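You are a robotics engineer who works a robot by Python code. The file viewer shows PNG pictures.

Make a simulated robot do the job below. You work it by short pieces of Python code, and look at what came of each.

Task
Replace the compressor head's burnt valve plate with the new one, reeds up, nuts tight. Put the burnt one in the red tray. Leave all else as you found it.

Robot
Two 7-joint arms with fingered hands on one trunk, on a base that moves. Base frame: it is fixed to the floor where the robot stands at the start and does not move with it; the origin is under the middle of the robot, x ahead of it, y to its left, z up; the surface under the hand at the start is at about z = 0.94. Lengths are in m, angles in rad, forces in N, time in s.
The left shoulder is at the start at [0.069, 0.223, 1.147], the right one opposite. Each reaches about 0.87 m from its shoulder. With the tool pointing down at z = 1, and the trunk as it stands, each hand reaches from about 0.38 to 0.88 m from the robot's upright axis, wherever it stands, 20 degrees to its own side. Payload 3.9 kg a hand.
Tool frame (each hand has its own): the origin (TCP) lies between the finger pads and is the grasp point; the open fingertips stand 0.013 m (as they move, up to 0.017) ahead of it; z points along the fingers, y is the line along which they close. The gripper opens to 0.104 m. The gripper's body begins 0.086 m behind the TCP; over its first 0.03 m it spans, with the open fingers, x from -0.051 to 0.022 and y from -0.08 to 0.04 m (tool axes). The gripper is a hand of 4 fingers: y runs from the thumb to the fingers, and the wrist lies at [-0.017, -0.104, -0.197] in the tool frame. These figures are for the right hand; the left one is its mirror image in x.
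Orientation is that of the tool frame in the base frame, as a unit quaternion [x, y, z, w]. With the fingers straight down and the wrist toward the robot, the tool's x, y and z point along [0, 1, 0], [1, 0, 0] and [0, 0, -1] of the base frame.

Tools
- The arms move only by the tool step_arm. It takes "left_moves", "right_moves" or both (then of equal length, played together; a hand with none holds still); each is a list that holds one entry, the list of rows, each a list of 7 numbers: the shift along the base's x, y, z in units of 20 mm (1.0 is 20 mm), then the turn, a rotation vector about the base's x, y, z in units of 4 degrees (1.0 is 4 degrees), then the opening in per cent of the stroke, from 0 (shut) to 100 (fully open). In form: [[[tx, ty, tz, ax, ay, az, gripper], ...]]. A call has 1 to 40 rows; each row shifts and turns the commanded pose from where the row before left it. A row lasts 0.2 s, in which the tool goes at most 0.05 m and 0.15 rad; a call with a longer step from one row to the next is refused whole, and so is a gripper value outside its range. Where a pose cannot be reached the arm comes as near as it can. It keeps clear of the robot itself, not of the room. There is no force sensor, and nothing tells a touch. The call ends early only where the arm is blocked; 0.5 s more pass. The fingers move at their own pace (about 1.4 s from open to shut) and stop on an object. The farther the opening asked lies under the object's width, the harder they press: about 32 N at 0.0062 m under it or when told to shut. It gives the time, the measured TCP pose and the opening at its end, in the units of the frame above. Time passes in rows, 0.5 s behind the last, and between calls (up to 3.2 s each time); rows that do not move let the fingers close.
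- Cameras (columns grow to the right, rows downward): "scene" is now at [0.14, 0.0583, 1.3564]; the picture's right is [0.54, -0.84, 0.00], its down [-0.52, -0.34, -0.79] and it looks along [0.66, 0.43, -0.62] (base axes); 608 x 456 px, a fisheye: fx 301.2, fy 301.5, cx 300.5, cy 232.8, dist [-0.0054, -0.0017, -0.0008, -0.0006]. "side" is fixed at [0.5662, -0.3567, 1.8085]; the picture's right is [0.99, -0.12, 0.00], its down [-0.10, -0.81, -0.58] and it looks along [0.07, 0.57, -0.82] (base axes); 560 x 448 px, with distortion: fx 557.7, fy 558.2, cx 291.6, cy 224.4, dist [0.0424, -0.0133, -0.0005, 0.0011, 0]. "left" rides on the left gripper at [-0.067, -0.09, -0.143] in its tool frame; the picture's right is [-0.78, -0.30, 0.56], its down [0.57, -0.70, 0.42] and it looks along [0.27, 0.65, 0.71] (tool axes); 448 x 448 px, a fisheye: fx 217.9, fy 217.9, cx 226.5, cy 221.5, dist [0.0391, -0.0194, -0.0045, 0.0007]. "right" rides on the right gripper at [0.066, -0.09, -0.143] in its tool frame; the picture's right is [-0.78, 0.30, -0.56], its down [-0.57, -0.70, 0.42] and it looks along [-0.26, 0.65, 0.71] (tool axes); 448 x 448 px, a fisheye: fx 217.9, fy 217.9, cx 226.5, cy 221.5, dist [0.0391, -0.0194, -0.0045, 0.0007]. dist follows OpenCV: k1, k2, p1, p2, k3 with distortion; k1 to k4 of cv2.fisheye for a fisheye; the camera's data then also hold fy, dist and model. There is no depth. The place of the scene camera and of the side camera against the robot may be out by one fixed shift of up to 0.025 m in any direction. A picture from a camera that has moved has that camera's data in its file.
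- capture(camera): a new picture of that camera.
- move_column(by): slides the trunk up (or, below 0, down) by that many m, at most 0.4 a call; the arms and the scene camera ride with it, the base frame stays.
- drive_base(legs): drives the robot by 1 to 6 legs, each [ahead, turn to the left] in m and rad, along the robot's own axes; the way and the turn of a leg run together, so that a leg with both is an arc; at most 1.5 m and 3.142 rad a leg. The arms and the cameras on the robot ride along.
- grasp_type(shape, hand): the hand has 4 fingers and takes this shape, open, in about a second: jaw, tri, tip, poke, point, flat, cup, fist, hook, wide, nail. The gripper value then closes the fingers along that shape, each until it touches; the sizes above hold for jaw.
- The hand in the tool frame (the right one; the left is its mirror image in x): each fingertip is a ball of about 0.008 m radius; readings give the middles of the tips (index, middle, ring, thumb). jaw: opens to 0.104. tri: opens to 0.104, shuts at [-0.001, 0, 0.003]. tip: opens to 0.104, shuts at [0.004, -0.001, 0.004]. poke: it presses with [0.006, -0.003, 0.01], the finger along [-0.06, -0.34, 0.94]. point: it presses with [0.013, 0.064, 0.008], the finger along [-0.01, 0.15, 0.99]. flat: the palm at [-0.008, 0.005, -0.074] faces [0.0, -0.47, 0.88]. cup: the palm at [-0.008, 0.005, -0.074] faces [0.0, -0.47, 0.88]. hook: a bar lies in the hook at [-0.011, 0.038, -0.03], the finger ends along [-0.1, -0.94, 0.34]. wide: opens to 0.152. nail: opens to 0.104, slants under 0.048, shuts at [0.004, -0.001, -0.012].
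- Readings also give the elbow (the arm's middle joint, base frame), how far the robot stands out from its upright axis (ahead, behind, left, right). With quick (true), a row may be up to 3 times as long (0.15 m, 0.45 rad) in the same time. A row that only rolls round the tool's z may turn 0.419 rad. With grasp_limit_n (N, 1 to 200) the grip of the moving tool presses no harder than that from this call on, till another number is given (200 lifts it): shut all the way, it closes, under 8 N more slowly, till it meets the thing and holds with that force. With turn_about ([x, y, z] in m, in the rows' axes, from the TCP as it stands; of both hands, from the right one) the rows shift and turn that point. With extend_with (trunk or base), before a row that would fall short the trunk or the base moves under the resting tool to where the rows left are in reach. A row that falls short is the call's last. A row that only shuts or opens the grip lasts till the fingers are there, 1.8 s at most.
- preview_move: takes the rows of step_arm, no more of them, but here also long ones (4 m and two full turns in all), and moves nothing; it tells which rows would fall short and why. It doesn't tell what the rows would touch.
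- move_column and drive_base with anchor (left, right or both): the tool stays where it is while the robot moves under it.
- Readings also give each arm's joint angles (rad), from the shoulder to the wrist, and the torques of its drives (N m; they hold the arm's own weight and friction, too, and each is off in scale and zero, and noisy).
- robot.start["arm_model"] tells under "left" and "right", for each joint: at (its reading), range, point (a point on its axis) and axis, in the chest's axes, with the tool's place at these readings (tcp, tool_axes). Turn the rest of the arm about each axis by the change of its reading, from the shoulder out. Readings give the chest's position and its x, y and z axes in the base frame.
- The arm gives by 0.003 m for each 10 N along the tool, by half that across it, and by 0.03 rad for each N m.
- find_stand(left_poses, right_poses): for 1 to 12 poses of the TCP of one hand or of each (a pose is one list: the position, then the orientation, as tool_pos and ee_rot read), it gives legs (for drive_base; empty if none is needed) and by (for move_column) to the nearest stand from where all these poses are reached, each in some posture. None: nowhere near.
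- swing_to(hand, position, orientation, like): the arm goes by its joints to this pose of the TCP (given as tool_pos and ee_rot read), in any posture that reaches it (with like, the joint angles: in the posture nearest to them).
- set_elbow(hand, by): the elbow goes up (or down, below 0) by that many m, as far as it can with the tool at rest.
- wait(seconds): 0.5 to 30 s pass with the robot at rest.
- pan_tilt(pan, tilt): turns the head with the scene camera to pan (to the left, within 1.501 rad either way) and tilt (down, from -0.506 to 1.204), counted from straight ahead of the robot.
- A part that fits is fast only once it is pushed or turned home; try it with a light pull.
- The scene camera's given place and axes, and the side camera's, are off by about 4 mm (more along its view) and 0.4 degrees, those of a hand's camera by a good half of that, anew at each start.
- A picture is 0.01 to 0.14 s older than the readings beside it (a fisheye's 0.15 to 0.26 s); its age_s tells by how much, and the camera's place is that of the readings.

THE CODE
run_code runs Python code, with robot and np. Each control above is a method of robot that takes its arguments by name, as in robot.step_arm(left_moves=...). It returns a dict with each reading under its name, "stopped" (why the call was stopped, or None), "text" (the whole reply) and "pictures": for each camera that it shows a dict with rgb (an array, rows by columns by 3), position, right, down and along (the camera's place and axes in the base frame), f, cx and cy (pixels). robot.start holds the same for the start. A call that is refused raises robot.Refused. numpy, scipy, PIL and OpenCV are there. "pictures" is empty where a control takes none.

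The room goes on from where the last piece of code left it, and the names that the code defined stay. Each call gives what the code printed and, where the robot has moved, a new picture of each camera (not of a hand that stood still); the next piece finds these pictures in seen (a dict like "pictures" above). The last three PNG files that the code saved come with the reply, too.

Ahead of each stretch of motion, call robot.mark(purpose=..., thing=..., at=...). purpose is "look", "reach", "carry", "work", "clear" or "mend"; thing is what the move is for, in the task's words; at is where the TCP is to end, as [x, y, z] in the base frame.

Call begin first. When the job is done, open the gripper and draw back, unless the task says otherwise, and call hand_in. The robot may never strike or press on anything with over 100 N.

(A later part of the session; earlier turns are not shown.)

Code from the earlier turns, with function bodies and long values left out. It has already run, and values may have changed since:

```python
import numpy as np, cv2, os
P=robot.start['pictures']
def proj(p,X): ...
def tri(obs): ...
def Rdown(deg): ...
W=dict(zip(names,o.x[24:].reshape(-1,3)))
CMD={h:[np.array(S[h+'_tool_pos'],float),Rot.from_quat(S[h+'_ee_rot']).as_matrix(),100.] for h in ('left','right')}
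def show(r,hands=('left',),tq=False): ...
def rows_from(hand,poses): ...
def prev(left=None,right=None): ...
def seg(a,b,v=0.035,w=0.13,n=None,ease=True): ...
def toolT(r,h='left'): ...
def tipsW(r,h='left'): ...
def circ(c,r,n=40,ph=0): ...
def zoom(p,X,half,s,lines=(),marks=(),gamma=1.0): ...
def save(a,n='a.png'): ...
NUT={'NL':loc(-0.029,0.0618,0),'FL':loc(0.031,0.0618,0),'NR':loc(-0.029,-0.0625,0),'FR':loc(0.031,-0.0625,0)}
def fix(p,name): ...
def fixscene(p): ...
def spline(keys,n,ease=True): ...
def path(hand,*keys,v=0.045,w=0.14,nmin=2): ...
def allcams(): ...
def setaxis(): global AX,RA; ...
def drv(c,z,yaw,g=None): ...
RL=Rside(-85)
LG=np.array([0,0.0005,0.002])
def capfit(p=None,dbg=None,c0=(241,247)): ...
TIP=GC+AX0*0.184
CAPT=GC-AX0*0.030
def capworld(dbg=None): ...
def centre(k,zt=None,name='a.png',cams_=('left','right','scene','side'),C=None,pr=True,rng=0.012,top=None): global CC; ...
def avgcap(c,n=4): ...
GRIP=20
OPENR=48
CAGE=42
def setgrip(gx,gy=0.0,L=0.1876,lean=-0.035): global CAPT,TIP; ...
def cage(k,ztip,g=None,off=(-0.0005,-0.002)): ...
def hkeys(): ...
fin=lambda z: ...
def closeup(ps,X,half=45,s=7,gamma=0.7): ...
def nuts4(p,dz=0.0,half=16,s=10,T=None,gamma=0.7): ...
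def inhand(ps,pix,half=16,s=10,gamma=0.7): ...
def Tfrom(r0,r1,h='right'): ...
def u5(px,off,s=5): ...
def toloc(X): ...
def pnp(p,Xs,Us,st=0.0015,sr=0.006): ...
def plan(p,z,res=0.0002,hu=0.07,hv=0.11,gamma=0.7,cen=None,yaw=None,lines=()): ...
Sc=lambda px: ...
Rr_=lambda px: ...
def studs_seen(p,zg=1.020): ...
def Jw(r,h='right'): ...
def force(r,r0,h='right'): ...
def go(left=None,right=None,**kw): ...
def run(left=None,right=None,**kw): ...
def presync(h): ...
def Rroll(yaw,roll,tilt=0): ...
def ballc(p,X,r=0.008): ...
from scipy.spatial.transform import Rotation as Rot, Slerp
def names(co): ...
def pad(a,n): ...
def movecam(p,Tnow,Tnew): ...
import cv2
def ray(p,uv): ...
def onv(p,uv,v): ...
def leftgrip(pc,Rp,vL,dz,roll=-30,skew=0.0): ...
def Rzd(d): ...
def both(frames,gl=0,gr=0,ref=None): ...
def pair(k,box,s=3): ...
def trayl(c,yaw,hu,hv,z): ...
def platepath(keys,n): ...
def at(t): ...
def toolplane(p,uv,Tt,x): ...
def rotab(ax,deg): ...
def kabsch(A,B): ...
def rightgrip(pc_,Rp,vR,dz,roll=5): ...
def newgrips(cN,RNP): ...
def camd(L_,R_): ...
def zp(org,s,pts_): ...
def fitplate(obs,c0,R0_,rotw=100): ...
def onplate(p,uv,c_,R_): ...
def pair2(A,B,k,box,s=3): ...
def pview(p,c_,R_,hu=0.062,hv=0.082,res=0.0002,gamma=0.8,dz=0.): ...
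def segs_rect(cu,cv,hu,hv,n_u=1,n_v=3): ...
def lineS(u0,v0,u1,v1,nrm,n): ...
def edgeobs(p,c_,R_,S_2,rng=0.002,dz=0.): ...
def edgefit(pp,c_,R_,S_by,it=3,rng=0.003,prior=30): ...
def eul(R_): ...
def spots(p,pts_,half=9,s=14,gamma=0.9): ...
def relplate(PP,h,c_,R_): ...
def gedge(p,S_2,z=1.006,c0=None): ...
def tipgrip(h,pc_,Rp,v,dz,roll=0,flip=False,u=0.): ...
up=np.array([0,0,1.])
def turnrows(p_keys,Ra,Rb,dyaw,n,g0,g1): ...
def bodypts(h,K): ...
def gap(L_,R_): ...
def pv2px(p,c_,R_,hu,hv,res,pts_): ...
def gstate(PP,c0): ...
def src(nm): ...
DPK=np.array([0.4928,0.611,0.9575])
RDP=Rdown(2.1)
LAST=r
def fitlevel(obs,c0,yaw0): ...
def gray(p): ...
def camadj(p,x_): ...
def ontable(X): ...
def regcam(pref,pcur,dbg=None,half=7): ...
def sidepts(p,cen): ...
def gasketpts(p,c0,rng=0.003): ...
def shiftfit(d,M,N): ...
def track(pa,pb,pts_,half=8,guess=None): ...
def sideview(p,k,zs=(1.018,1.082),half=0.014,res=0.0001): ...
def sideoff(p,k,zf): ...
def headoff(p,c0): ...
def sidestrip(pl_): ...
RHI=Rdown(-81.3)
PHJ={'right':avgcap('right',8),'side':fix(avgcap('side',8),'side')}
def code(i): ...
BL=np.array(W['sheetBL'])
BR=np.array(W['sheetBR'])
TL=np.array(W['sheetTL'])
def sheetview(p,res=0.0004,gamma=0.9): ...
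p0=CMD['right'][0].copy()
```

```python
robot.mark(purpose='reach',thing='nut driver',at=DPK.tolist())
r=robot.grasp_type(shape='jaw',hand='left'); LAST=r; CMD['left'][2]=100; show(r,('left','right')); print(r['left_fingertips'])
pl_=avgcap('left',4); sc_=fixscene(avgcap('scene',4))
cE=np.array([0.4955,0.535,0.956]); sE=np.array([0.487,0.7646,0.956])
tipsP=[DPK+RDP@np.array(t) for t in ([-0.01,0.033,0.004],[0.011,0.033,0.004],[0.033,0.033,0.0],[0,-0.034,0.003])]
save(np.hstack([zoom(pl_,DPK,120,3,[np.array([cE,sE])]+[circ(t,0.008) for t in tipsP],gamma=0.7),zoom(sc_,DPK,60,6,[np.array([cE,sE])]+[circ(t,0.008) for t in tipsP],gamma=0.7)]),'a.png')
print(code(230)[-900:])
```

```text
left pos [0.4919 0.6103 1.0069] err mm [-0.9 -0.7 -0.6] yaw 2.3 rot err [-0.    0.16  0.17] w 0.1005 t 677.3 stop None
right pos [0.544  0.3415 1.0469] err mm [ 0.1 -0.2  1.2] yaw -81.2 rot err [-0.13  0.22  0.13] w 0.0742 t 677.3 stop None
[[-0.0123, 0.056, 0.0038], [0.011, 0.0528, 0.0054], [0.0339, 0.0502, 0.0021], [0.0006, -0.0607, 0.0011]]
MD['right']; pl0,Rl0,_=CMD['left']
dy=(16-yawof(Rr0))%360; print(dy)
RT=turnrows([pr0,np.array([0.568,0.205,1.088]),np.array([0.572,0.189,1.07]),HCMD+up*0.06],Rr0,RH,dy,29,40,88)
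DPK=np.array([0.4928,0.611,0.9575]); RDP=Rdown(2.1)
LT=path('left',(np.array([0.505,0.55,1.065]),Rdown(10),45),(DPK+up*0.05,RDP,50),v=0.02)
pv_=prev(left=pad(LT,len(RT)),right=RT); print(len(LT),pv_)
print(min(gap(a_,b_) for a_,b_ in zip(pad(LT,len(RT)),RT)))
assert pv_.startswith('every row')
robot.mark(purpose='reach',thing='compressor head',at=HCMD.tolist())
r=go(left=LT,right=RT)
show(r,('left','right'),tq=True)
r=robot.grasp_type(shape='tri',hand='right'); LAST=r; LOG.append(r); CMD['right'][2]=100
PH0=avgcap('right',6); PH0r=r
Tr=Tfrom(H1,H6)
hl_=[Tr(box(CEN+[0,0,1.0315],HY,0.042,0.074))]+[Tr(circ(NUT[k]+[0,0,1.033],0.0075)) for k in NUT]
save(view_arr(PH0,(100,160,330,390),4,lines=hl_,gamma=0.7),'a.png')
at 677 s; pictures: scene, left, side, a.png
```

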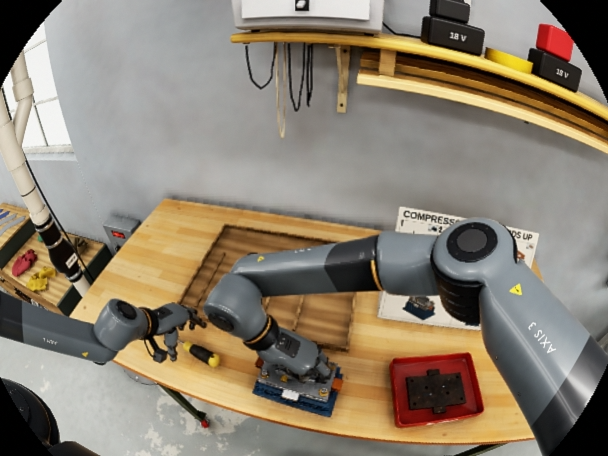

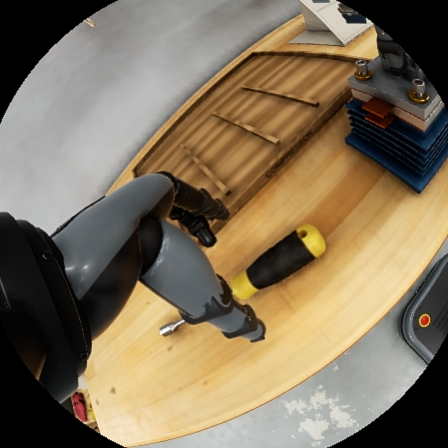

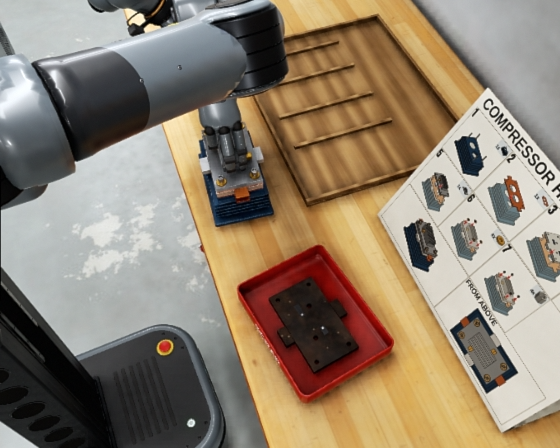

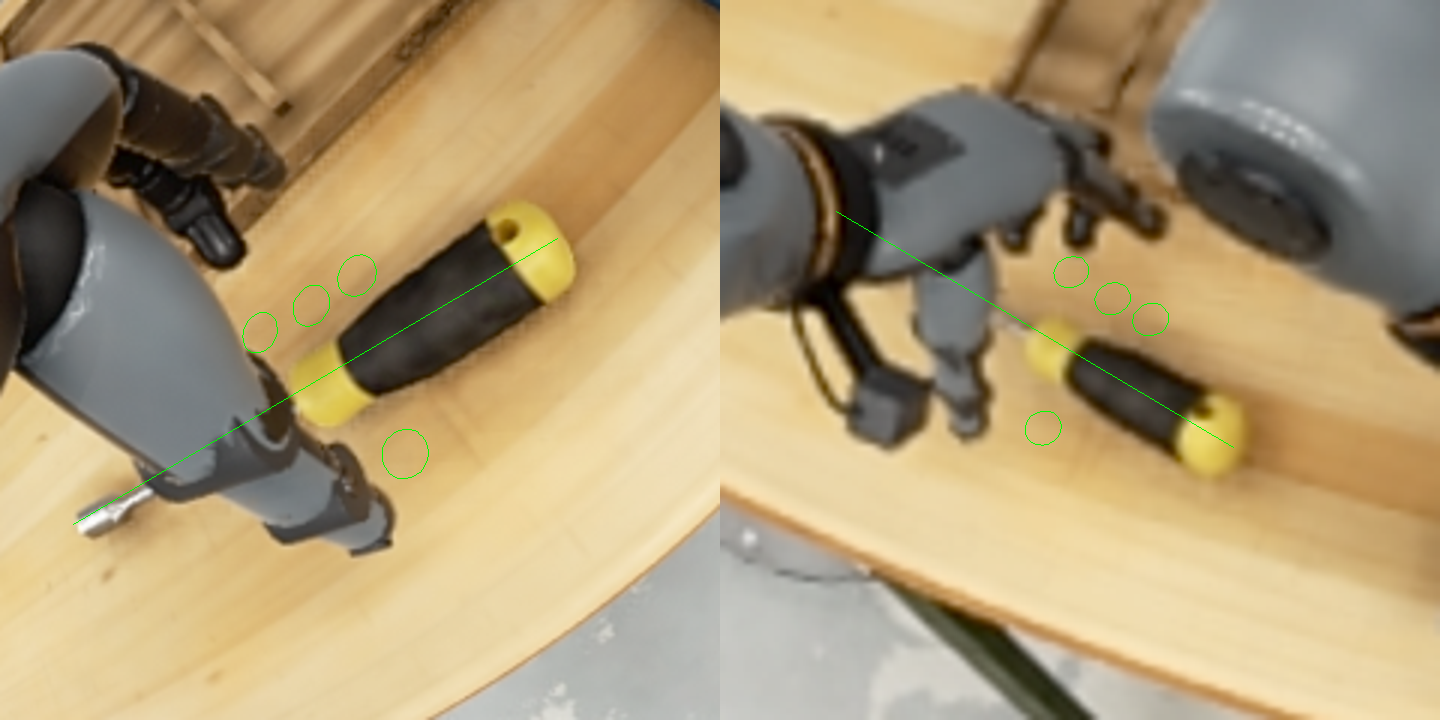

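```python
p0=CMD['right'][0].copy()+[0,0,0.0005]
robot.mark(purpose='clear',thing='compressor head',at=(p0+[0,0,0.06]).tolist())
Rp=[(p0,RHI,80),(p0,RHI,86),(p0,RHI,86)]+[(p0+up*d,RHI,86) for d in (0.003,0.009,0.018,0.03,0.043,0.054,0.06,0.06)]
DP2=DPK+[0.0012,0.0005,0.0015]
pl0=CMD['left'][0].copy()
Lp=[(pl0+(DP2-pl0)*s,RDP,g) for s,g in ((0.02,85),(0.1,70),(0.25,58),(0.45,50),(0.65,48),(0.82,48),(0.94,48),(1,48),(1,48))]
print(min(gap(a_,b_) for a_,b_ in zip(pad(Lp,len(Rp)),Rp)))
r=go(left=Lp,right=Rp); show(r,('left','right'),tq=True); HK_=r
PHK={'right':avgcap('right',8),'side':fix(avgcap('side',8),'side'),'left':avgcap('left',6),'scene':fixscene(avgcap('scene',4))}
save(np.vstack([nuts4(PHK['right']),nuts4(PHK['side'],half=8,s=20)]),'a.png')
save(np.hstack([zoom(PHK['left'],DPK,120,3,[np.array([cE,sE])],marks=[tipsW(r)],gamma=0.7) if False else zoom(PHK['left'],DPK,120,3,[np.array([cE,sE])],gamma=0.7),zoom(PHK['scene'],DPK,60,6,[np.array([cE,sE])],gamma=0.7)]),'b.png')
print(np.round(tipsW(r),4))
```

```text
0.1001139165226584
left pos [0.4934 0.6113 0.9582] err mm [-0.6 -0.2 -0.8] yaw 2.3 rot err [-0.    0.16  0.17] w 0.0499 t 680.4 stop None
   q [0.682, 1.531, -1.717, 1.864, -0.548, -0.274, 2.066] tq [8.03, 11.86, 5.69, 2.15, -0.16, -0.31, -0.2] tips [[-0.0099, 0.0326, 0.0039], [0.0103, 0.0331, 0.0039], [0.0326, 0.0334, 0.0002], [0.0002, -0.034, 0.0032]]
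right pos [0.5435 0.3417 1.1076] err mm [-0.4  0.   1.4] yaw -81.1 rot err [-0.11 -0.01  0.25] w 0.0888 t 680.4 stop None
   q [1.614, 0.182, -1.712, 1.299, -1.45, 1.792, -0.021] tq [16.25, 3.96, 6.78, -2.07, 0.72, 0.78, 0.06] tips [[0.012, 0.0526, 0.0043], [-0.0115, 0.0532, 0.0039], [-0.0299, -0.0074, -0.0542], [-0.0001, -0.0534, 0.0023]]
[[0.5264 0.6027 0.9542]
 [0.5261 0.6229 0.9542]
 [0.5255 0.6452 0.9579]
 [0.4594 0.6102 0.9551]]
at 680 s; pictures: scene, right, left, side, a.png, b.png
```

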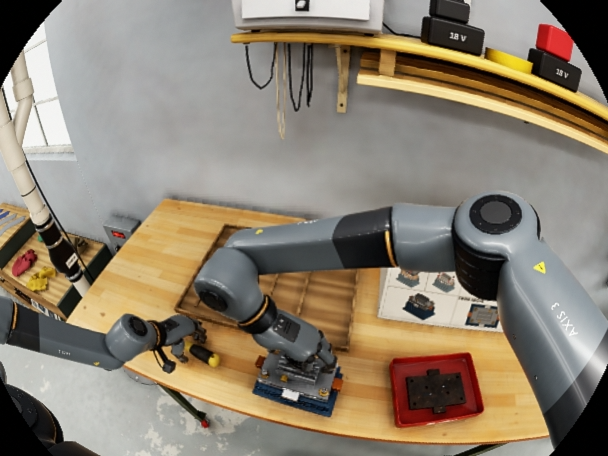

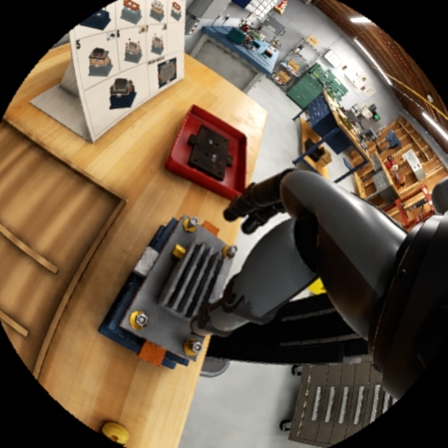

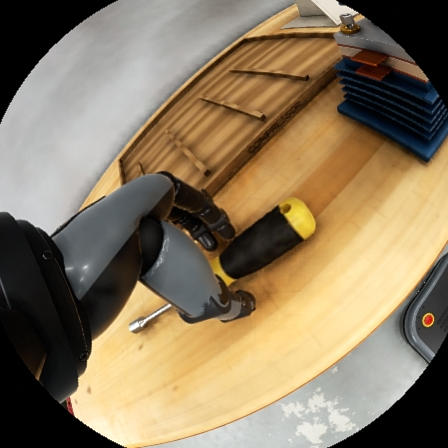

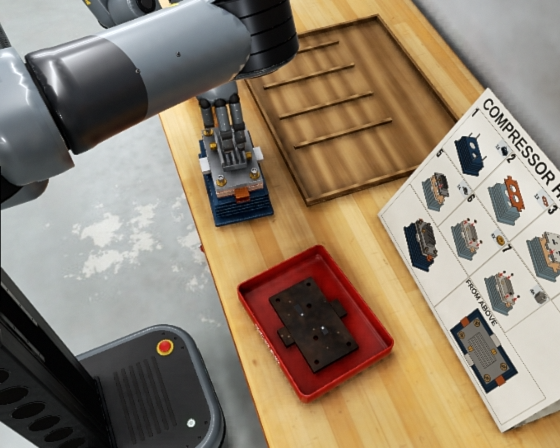

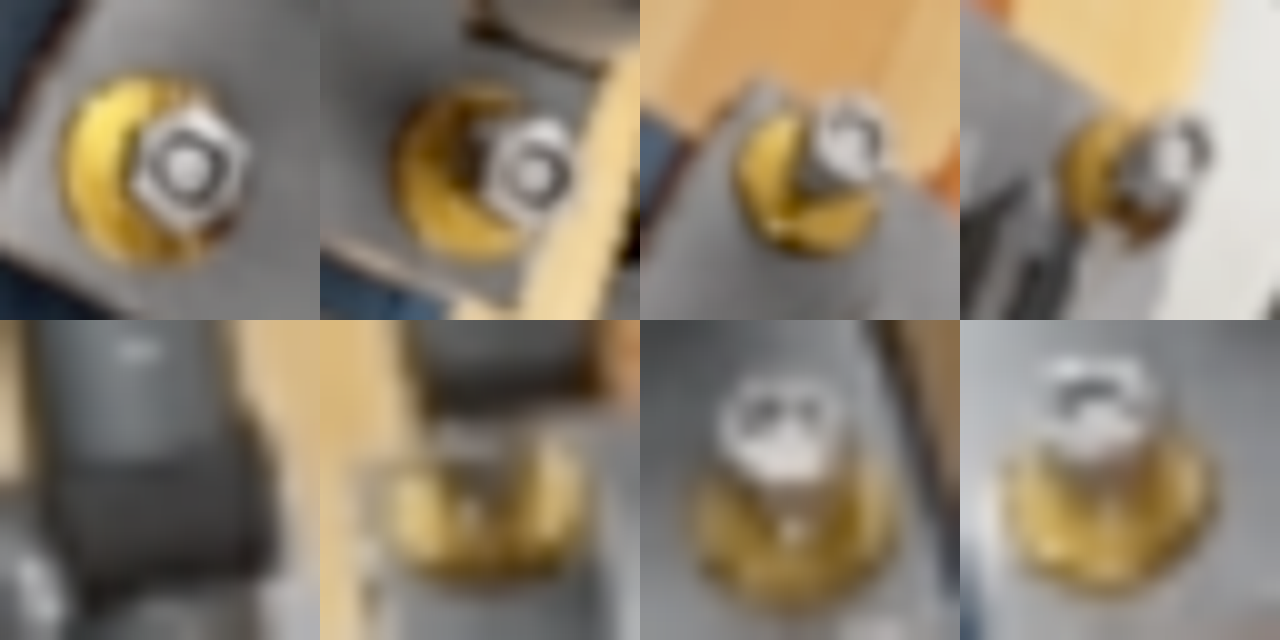

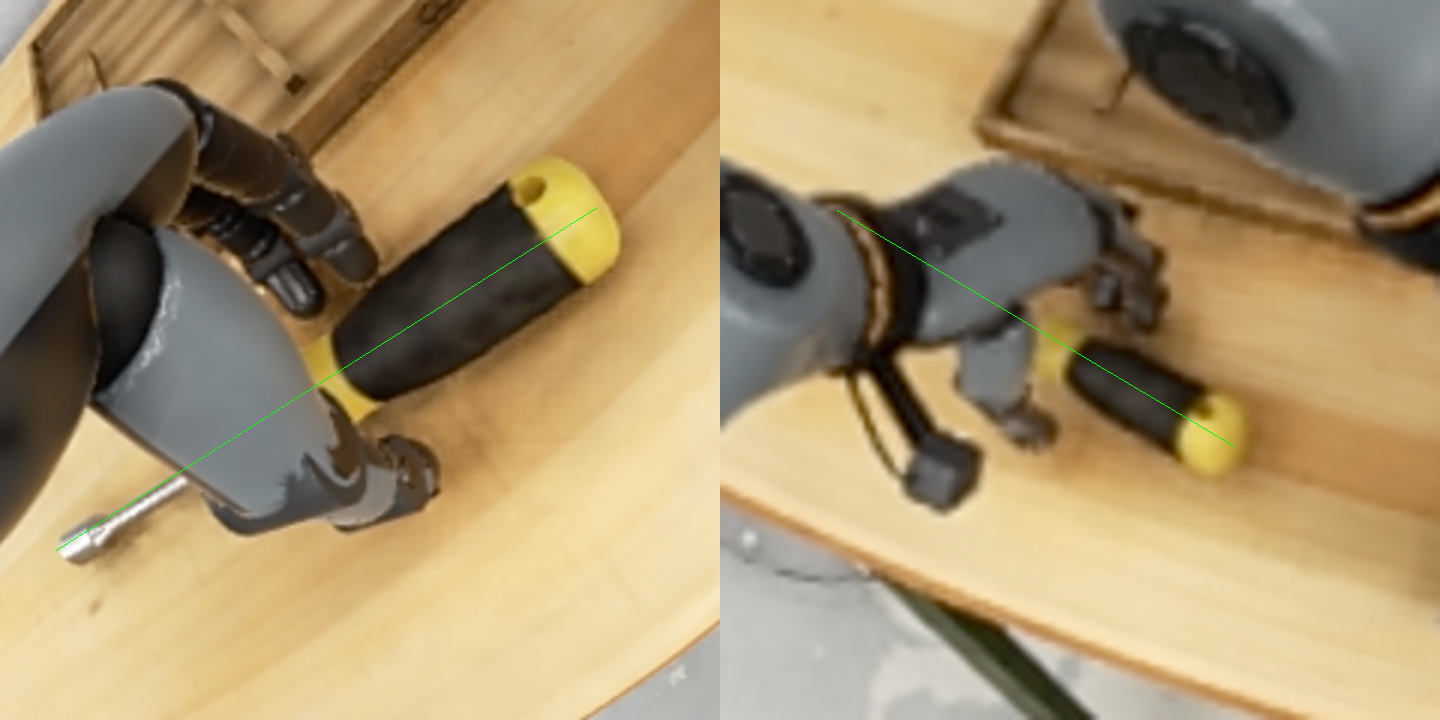

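```python
pL=CMD['left'][0].copy()
r=go(left=[(pL,RDP,0)],grasp_limit_n=20); show(r,('left',),tq=True); LPICK2=r
k='NL'; n=NUT[k]
def Rmid(s): return Slerp([0,1],Rot.from_matrix([RDP,RL]))(s).as_matrix()
cg=cage(k,1.064,g=0)
Lp=path('left',(pL+[0,0,0.03],RDP,0),(pL+[0.002,-0.02,0.125],Rmid(0.3),0),(np.array([0.5,0.52,1.205]),Rmid(0.75),0),(cg[0]+[0,0.03,0.006],RL,0),cg,v=0.035,w=0.13)
WAIT=drv(n,1.14,80,48)
pr0=CMD['right'][0].copy()
Rp=path('right',(pr0+[0,0,0.05],Rdown(-60),78),(pr0+[-0.01,0.01,0.16],Rdown(0),62),WAIT,v=0.035,w=0.145)
N=max(len(Lp),len(Rp)); print(len(Lp),len(Rp),prev(pad(Lp,N),pad(Rp,N)))
for a_,b_ in zip(pad(Lp,N),pad(Rp,N)):
    tp=a_[0]+a_[1]@[0.152,0,0.002]; cp=a_[0]+a_[1]@[-0.076,0,0.002]
    print(np.round(a_[0],3),'tip',np.round(tp,3),'cap',np.round(cp,3),'R',np.round(b_[0],3),round(gap(a_,b_),3))
```

```text
left pos [0.4933 0.6115 0.958 ] err mm [-0.7  0.  -1. ] yaw 2.3 rot err [0.08 0.24 0.17] w 0.0175 t 682.3 stop None
   q [0.682, 1.531, -1.717, 1.864, -0.548, -0.276, 2.066] tq [8.76, 11.32, 5.98, 2.19, -0.13, -0.3, -0.19] tips [[-0.0079, 0.0158, 0.0037], [0.0105, 0.0162, 0.0038], [0.0301, 0.0098, 0.0017], [0.0004, -0.0209, 0.0029]]
17 25 every row is in reach
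left fingertips at the last pose, as now bent (base frame): [[0.518, 0.396, 1.221], [0.518, 0.396, 1.202], [0.512, 0.398, 1.183], [0.481, 0.393, 1.212]]
right fingertips at the last pose, as now bent (base frame): [[0.501, 0.449, 1.327], [0.524, 0.446, 1.327], [0.532, 0.382, 1.383], [0.495, 0.343, 1.324]]
[0.494 0.611 0.98 ] tip [0.488 0.763 0.978] cap [0.497 0.536 0.978] R [0.544 0.342 1.115] 0.157
[0.494 0.611 1.001] tip [0.488 0.763 0.992] cap [0.497 0.535 1.002] R [0.544 0.342 1.126] 0.152
[0.494 0.609 1.021] tip [0.488 0.759 0.999] cap [0.497 0.534 1.03 ] R [0.544 0.342 1.137] 0.147
[0.495 0.605 1.042] tip [0.489 0.752 1.004] cap [0.498 0.531 1.058] R [0.544 0.342 1.15 ] 0.146
[0.495 0.599 1.062] tip [0.489 0.741 1.008] cap [0.499 0.527 1.086] R [0.544 0.342 1.163] 0.15
[0.496 0.592 1.084] tip [0.49  0.726 1.013] cap [0.499 0.523 1.116] R [0.543 0.342 1.177] 0.159
[0.497 0.583 1.108] tip [0.491 0.708 1.022] cap [0.5   0.519 1.149] R [0.543 0.343 1.192] 0.161
[0.497 0.573 1.135] tip [0.492 0.686 1.033] cap [0.5   0.515 1.184] R [0.542 0.344 1.207] 0.16
[0.498 0.561 1.161] tip [0.493 0.659 1.045] cap [0.501 0.509 1.217] R [0.54  0.345 1.222] 0.161
[0.499 0.547 1.183] tip [0.494 0.63  1.056] cap [0.501 0.503 1.245] R [0.539 0.347 1.236] 0.164
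[0.5   0.531 1.199] tip [0.496 0.597 1.062] cap [0.502 0.495 1.266] R [0.537 0.349 1.249] 0.17
[0.5   0.513 1.208] tip [0.498 0.563 1.064] cap [0.502 0.485 1.278] R [0.535 0.35  1.261] 0.178
[0.501 0.49  1.214] tip [0.499 0.524 1.065] cap [0.503 0.471 1.287] R [0.533 0.353 1.27 ] 0.169
[0.502 0.465 1.218] tip [0.501 0.484 1.067] cap [0.503 0.453 1.293] R [0.531 0.355 1.279] 0.155
[0.503 0.441 1.22 ] tip [0.503 0.446 1.068] cap [0.503 0.436 1.296] R [0.529 0.358 1.287] 0.143
[0.503 0.419 1.219] tip [0.503 0.417 1.067] cap [0.503 0.417 1.295] R [0.526 0.362 1.295] 0.134
[0.503 0.399 1.214] tip [0.503 0.397 1.062] cap [0.503 0.397 1.29 ] R [0.524 0.366 1.302] 0.131
[0.503 0.399 1.214] tip [0.503 0.397 1.062] cap [0.503 0.397 1.29 ] R [0.521 0.37  1.309] 0.136
[0.503 0.399 1.214] tip [0.503 0.397 1.062] cap [0.503 0.397 1.29 ] R [0.518 0.374 1.314] 0.14
[0.503 0.399 1.214] tip [0.503 0.397 1.062] cap [0.503 0.397 1.29 ] R [0.516 0.378 1.319] 0.143
[0.503 0.399 1.214] tip [0.503 0.397 1.062] cap [0.503 0.397 1.29 ] R [0.513 0.383 1.322] 0.145
[0.503 0.399 1.214] tip [0.503 0.397 1.062] cap [0.503 0.397 1.29 ] R [0.51  0.386 1.325] 0.147
[0.503 0.399 1.214] tip [0.503 0.397 1.062] cap [0.503 0.397 1.29 ] R [0.508 0.39  1.327] 0.147
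[0.503 0.399 1.214] tip [0.503 0.397 1.062] cap [0.503 0.397 1.29 ] R [0.506 0.393 1.328] 0.147
[0.503 0.399 1.214] tip [0.503 0.397 1.062] cap [0.503 0.397 1.29 ] R [0.504 0.396 1.329] 0.147
at 682 s; pictures: scene, left, side
```

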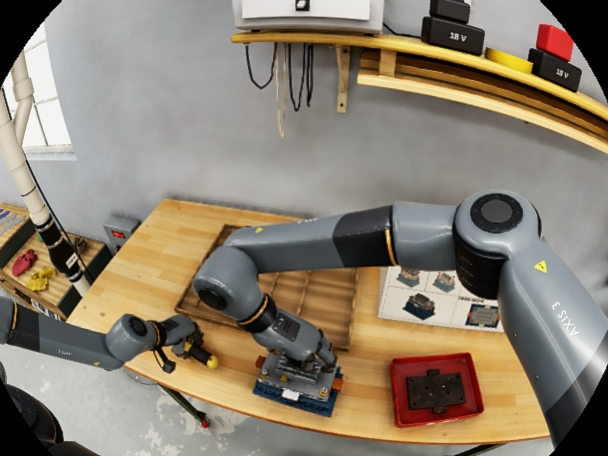

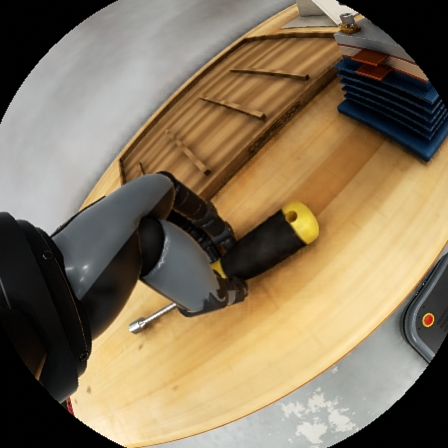

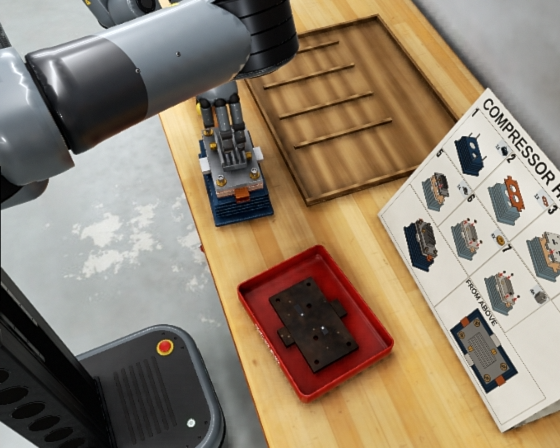

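```python
N=24
keysL=[tuple(CMD['left']),(pL+[0,0,0.03],RDP,0),(pL+[0.002,-0.02,0.125],Rmid(0.3),0),(np.array([0.5,0.52,1.205]),Rmid(0.75),0),(cg[0]+[0,0.03,0.006],RL,0),cg]
Lp=spline(keysL,N)
Rp=[]
for i in range(1,N+1):
    s=i/N; a=0.15; e=(s*s/(2*a) if s<a else (s-a/2 if s<1-a else 1-a-(1-s)**2/(2*a)))/(1-a)
    u=min(1,s/0.7); u=3*u*u-2*u**3; v=3*s*s-2*s**3
    y=-81.3+(80+81.3)*e; Rr_=Slerp([0,1],Rot.from_matrix([np.eye(3),RA]))(s).as_matrix()
    p=pr0+(WAIT[0]-pr0)*np.array([v,v,u]); Rp.append((p,Rdown(y)@Rr_,86+(48-86)*v))
t_=prev(Lp,Rp); print(t_.split('\n')[0])
mn=9
for a_,b_ in zip(Lp,Rp):
    cp=a_[0]+a_[1]@[-0.076,0,0.002]
    if np.linalg.norm((cp-b_[0])[:2])<0.15: mn=min(mn,b_[0][2]-cp[2])
print(mn,min(gap(a_,b_) for a_,b_ in zip(Lp,Rp)))
assert t_.startswith('every row') and mn>0.028
robot.mark(purpose='carry',thing='nut driver',at=cg[0].tolist())
r=go(left=Lp+[Lp[-1]],right=Rp+[Rp[-1]]); show(r,('left','right'),tq=True)
C=allcams(); pl,Rl=toolT(r,'left'); axl=np.array([pl+Rl@[x,0,0.002] for x in (-0.076,0.152)])
save(np.hstack([zoom(C['left'],pl,150,2,[axl],gamma=0.7),zoom(C['scene'],pl,75,4,[axl],gamma=0.7)]),'b.png')
o=centre(k,zt=1.062,top=pl+[0,0,0.03],cams_=('left','scene','side'),rng=0.014)
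dbg=[]; 
try:
    X,tc,er,ar=capworld(dbg); print(np.round((X-n)*1e3,1),np.round(tc*1e3,1),er,ar); save(np.hstack(dbg),'c.png')
except Exception as e: print('cap',e)
```

```text
every row is in reach
0.033122013888551516 0.1442681337061208
left pos [0.5029 0.3989 1.2139] err mm [-0.1 -0.1 -0.1] yaw 5.0 rot err [ 0.17 -0.05 -0.02] w 0.0167 t 687.6 stop None
   q [-0.185, 1.401, -0.691, 2.196, 0.267, 0.621, 2.049] tq [4.94, 9.66, 6.67, 5.74, -0.39, 1.13, -0.24] tips [[-0.0079, 0.0158, 0.0037], [0.0105, 0.0162, 0.0038], [0.03, 0.0091, -0.0009], [0.0007, -0.0211, 0.0027]]
right pos [0.5048 0.3956 1.3295] err mm [ 0.4 -0.6  0.4] yaw 80.0 rot err [0.07 0.05 0.02] w 0.0505 t 687.6 stop None
   q [1.772, 0.897, -1.328, 2.012, -1.543, 0.895, -2.634] tq [13.93, 4.5, 8.18, -3.58, 0.54, -0.74, 0.15] tips [[0.0099, 0.0333, 0.0042], [-0.0111, 0.0327, 0.0033], [-0.0299, -0.0074, -0.0542], [0.0003, -0.0341, 0.0034]]
 tip-nut mm [ -3.8 -10.5] res [-0.1  0.1 -0.1] top [-0.7 -2.5] TCP [  -1.5    2.7 1243.9]
cap cannot reshape array of size 1 into shape (2)
at 688 s; pictures: scene, right, left, side, b.png, a.png
```

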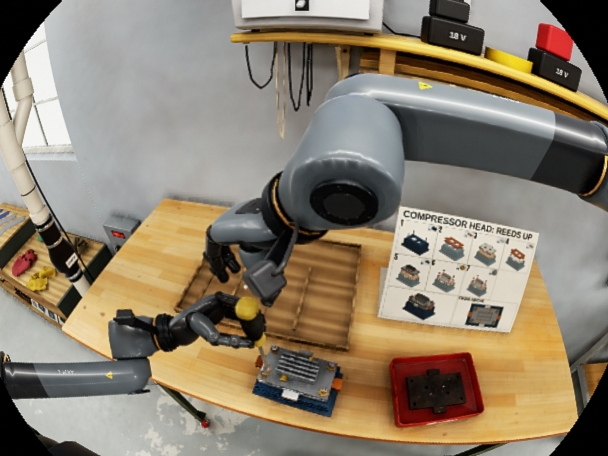

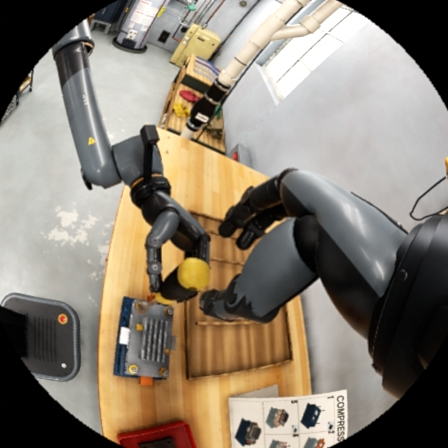

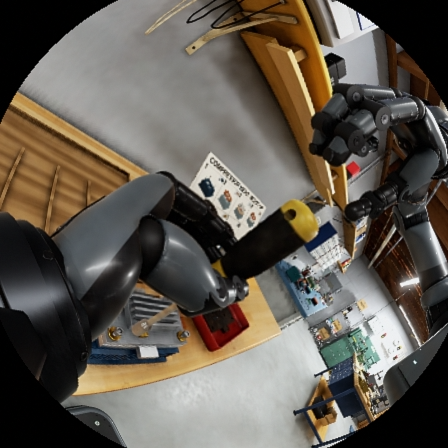

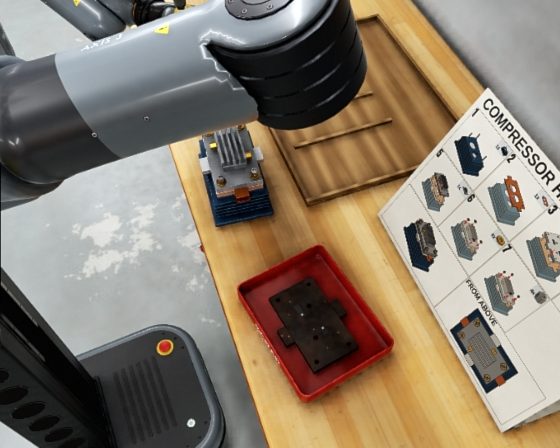

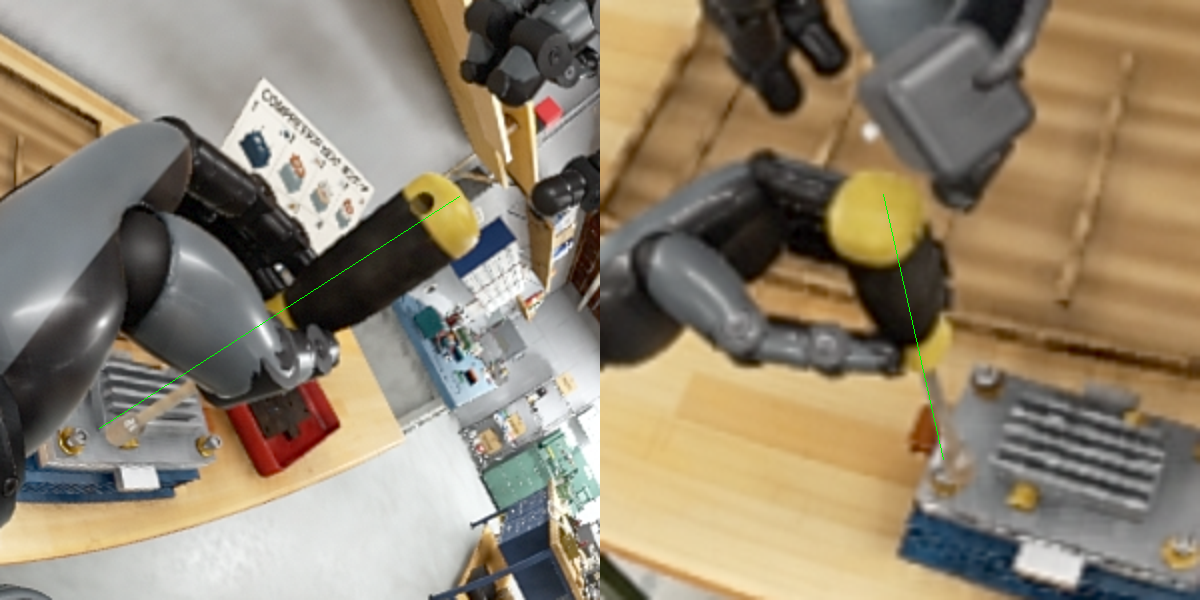

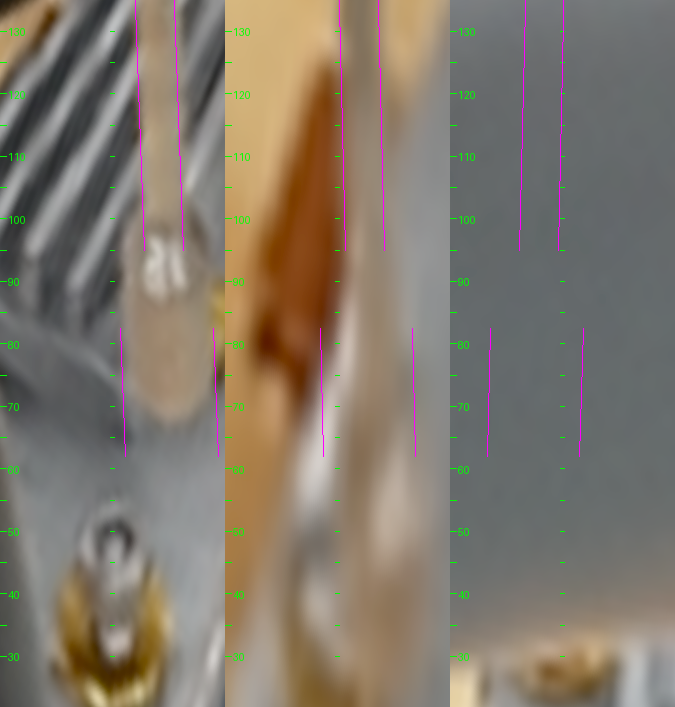

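```python
C={'left':avgcap('left',4),'right':avgcap('right',4),'scene':fixscene(avgcap('scene',4))}
def capcen(p,X,half=26):
    u=proj(p,X); x0,y0=int(u[0])-half,int(u[1])-half
    a=p['rgb'][y0:y0+2*half,x0:x0+2*half].astype(float); m=((a[...,0]+a[...,1])/2-a[...,2]>55)&(a[...,1]>0.8*a[...,0])
    from scipy.ndimage import label,binary_fill_holes,binary_opening
    m=binary_fill_holes(binary_opening(m)); L_,n_=label(m); best=max(range(1,n_+1),key=lambda i:(L_==i).sum()); m=L_==best
    yy,xx=np.nonzero(m); im=cv2.resize((a*(0.5+0.5*m[...,None])).astype(np.uint8),None,fx=6,fy=6,interpolation=cv2.INTER_NEAREST)
    return np.array([xx.mean()+x0,yy.mean()+y0]),m.sum(),im
Xg=pl+Rl@[-0.067,0,0.002]; res_={c:capcen(C[c],Xg) for c in C}
save(np.hstack([res_[c][2] for c in C]),'a.png')
Xc,e=tri([(C[c],res_[c][0]) for c in C]); print(np.round((Xc-n)*1e3,1),e,[res_[c][1] for c in C])
for pair in (('left','right'),('left','scene'),('right','scene')): print(pair,np.round((tri([(C[c],res_[c][0]) for c in pair])[0]-n)*1e3,1))
save(np.hstack([zoom(C[c],n+[0,0,1.07],30,8,gamma=0.7) for c in C]),'b.png')
print(np.round((tipsW(r)-n)*1e3,1))
```

```text
[  -7.2    5.1 1283.6] [array([0.1, 2.2]), array([1.1, 0.2]), array([-0.5, -0.4])] [np.int64(559), np.int64(378), np.int64(269)]
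('left', 'right') [  -7.4    5.7 1283.8]
('left', 'scene') [  -6.5    4.9 1283.8]
('right', 'scene') [ -11.2    0.9 1290.8]
[[  14.6    0.4 1221.8]
 [  15.     0.4 1203.4]
 [   7.5    4.5 1183.9]
 [ -22.3   -1.8 1213.2]]
at 688 s; pictures: a.png, b.png
```

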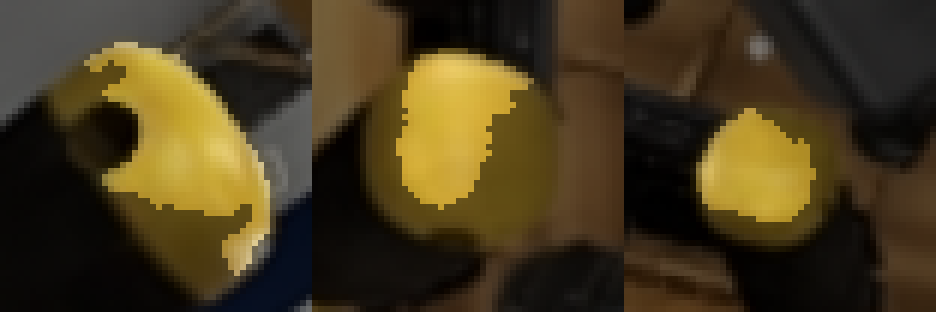

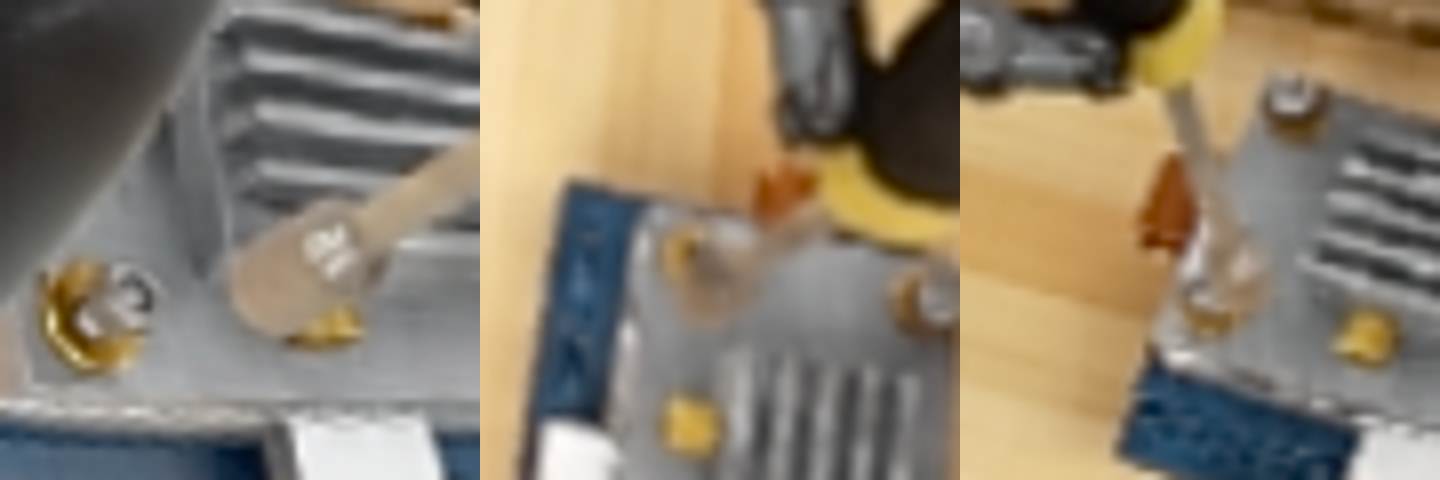

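```python
def pixof(p,X,half,s,x,y):
    u=proj(p,X); return np.array([int(u[0])-half+(x+.5)/s-.5,int(u[1])-half+(y+.5)/s-.5])
Xc,e=tri([(C[c],pixof(C[c],Xg,26,6,*xy)) for c,xy in (('left',(163,165)),('right',(150,150)),('scene',(146,172)))]); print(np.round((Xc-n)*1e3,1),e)
print(src('zoom'))
Xs,e=tri([(C[c],pixof(C[c],n+[0,0,1.07],30,8,*xy)) for c,xy in (('left',(295,272)),('right',(234,275)),('scene',(266,268)))]); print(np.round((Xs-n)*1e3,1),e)
o=centre(k,zt=1.062,top=Xc,cams_=('left','right','scene'),rng=0.014)
print(src('cap_left'))
```

```text
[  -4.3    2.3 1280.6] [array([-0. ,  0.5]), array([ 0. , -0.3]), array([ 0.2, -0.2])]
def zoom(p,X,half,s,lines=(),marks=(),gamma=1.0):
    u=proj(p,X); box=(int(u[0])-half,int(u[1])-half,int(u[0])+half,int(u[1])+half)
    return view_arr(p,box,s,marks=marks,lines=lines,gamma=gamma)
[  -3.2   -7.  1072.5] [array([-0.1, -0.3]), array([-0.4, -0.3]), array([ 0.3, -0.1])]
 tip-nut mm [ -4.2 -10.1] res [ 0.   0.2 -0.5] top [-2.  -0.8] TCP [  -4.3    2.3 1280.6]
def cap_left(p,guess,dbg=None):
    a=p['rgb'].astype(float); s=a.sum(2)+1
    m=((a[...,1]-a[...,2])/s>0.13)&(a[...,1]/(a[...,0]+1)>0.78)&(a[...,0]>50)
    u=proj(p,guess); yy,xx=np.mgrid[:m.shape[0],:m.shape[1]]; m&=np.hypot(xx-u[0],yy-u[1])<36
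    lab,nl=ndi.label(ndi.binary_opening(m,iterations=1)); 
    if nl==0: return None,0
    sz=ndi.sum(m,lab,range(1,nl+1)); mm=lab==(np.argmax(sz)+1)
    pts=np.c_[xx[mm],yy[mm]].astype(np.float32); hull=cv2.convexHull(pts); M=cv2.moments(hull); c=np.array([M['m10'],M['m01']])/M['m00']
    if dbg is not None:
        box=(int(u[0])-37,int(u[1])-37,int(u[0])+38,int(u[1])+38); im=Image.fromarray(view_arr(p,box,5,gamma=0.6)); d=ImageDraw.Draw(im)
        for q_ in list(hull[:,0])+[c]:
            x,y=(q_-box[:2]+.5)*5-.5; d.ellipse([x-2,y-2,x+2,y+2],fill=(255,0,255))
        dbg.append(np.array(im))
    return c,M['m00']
at 688 s; pictures: a.png
```

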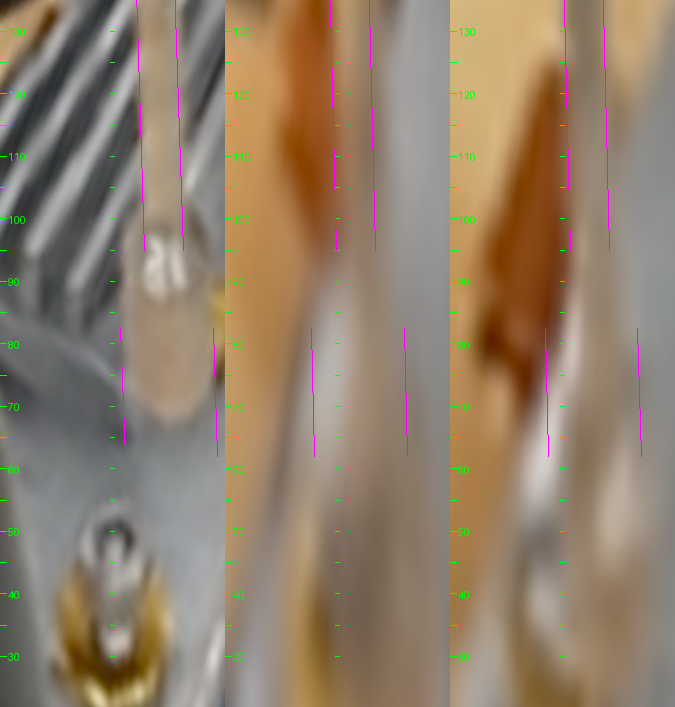

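```python
setgrip(0.0,L=0.189)
Xs=n+np.array([-0.0037,-0.0085,1.0725]); ax=(Xs-Xc)/np.linalg.norm(Xs-Xc)
rv=np.cross(ax,[0,0,-1.]); Rc=Rot.from_rotvec(rv/np.linalg.norm(rv)*np.arcsin(np.linalg.norm(rv))).as_matrix(); print(np.degrees(np.linalg.norm(rv)))
plc,Rlc,_=CMD['left']; ZT=1.0565
Xc_t=n+[0,0,ZT+0.219]
Lt=(Xc_t+Rc@(plc-Xc),Rc@Rlc,0); print(np.round(Lt[0]-plc,4))
Rt=drv(n,ZT,80,48)
Lp=seg(tuple(CMD['left']),Lt,n=4); Rp=seg(tuple(CMD['right']),Rt,n=7)
robot.mark(purpose='reach',thing='nut driver',at=Rt[0].tolist())
r=go(left=Lp,right=Rp+[Rp[-1]]); show(r,('left','right'))
dbg=[]; X,tc,er,ar=capworld(dbg); print(np.round((X-n)*1e3,1),np.round(tc*1e3,1),er,ar,capfit()); save(np.hstack(dbg),'c.png')
o=centre(k,zt=ZT,cams_=('left','right','scene'),rng=0.008)
```

```text
2.964169920026154
[ 0.0041  0.0012 -0.005 ]
left pos [0.506  0.3998 1.2096] err mm [-1.1 -0.3  0.6] yaw 4.7 rot err [-0.09 -0.14 -0.3 ] w 0.0167 t 689.6 stop None
right pos [0.5035 0.3954 1.2462] err mm [-0.9 -0.8  0.6] yaw 80.0 rot err [0.08 0.17 0.02] w 0.0505 t 689.6 stop None
[  -6.3   -1.7 1277.8] [  5.3  -0.7 -31.7] [[-1.5  0.5]
 [ 0.2 -1.5]] 272.5 (array([245.0989, 245.4549]), np.float64(0.23073989368576708))
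 tip-nut mm [ 0.3 -4.1] res [ 0.   0.1 -0.2] top [ 1.9 -2.7] TCP [  -0.9   -0.8 1246.2]
at 690 s; pictures: scene, right, left, side, c.png, a.png
```

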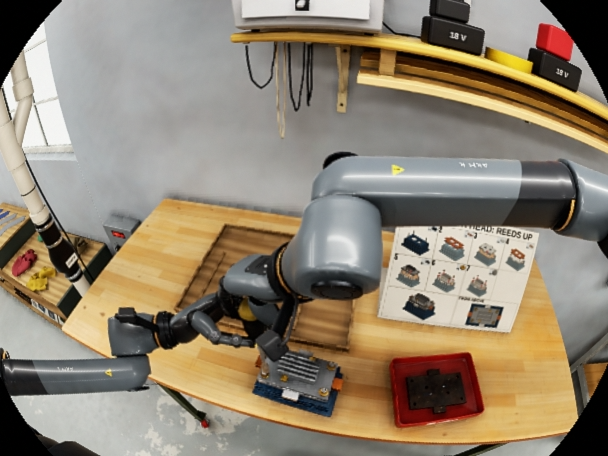

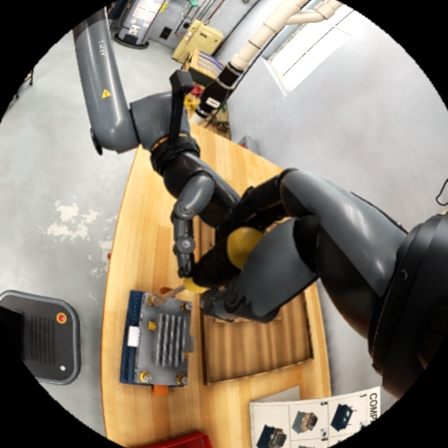

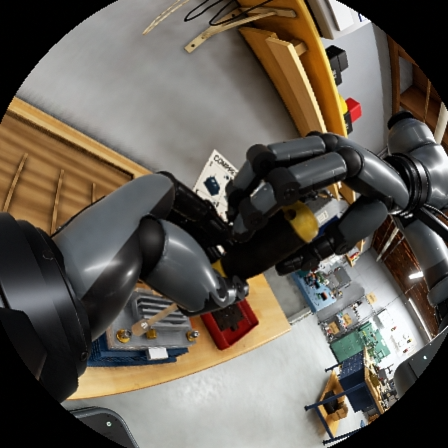

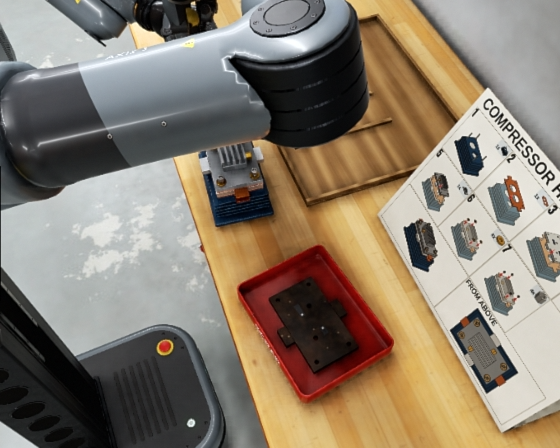

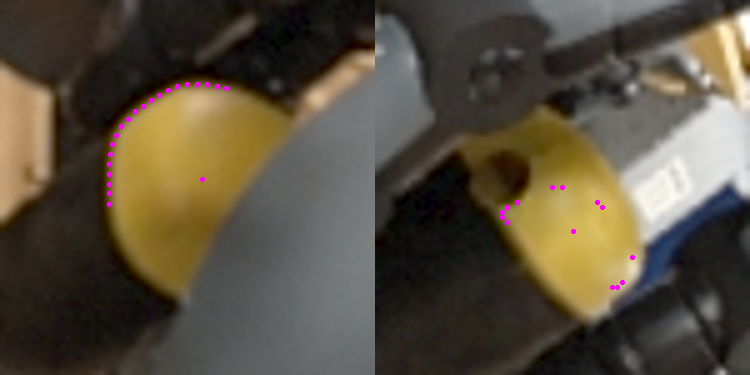

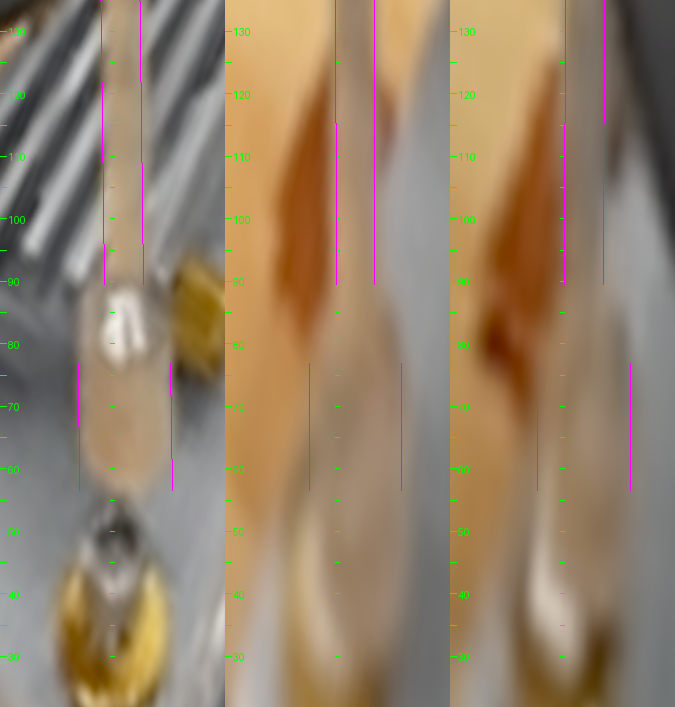

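```python
import re
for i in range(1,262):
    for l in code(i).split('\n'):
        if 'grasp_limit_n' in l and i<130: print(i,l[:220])
print(LAST['text'])
```

```text
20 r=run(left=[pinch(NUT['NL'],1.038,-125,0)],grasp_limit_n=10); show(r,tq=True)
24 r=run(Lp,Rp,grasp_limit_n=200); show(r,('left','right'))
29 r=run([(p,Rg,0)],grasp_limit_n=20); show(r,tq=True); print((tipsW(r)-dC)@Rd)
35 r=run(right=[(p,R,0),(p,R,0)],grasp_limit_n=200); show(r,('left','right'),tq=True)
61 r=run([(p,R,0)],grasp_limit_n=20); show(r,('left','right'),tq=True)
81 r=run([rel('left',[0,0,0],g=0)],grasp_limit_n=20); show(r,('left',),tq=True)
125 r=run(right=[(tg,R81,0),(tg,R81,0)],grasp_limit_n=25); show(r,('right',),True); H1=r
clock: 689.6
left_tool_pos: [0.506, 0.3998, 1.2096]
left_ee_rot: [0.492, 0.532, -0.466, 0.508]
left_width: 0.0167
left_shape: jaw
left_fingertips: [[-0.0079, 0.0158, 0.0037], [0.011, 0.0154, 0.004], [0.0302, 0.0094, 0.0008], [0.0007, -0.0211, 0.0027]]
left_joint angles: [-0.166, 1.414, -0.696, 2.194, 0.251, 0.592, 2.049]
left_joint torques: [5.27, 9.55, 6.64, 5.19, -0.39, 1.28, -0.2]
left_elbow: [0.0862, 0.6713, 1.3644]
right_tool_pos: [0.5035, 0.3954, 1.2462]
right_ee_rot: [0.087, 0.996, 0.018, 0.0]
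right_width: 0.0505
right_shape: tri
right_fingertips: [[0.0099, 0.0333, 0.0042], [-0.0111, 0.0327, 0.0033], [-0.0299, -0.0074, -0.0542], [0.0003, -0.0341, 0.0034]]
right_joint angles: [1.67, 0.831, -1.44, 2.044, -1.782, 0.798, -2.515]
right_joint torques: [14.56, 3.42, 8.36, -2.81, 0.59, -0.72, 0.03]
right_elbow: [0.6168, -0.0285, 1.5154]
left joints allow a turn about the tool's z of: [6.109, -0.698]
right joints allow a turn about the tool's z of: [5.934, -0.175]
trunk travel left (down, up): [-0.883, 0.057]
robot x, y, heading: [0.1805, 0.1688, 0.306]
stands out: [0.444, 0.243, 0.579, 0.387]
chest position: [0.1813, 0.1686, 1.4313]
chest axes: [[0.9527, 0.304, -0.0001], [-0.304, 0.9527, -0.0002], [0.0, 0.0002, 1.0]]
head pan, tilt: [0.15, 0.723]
at 690 s; pictures: none, as the robot has not moved
```

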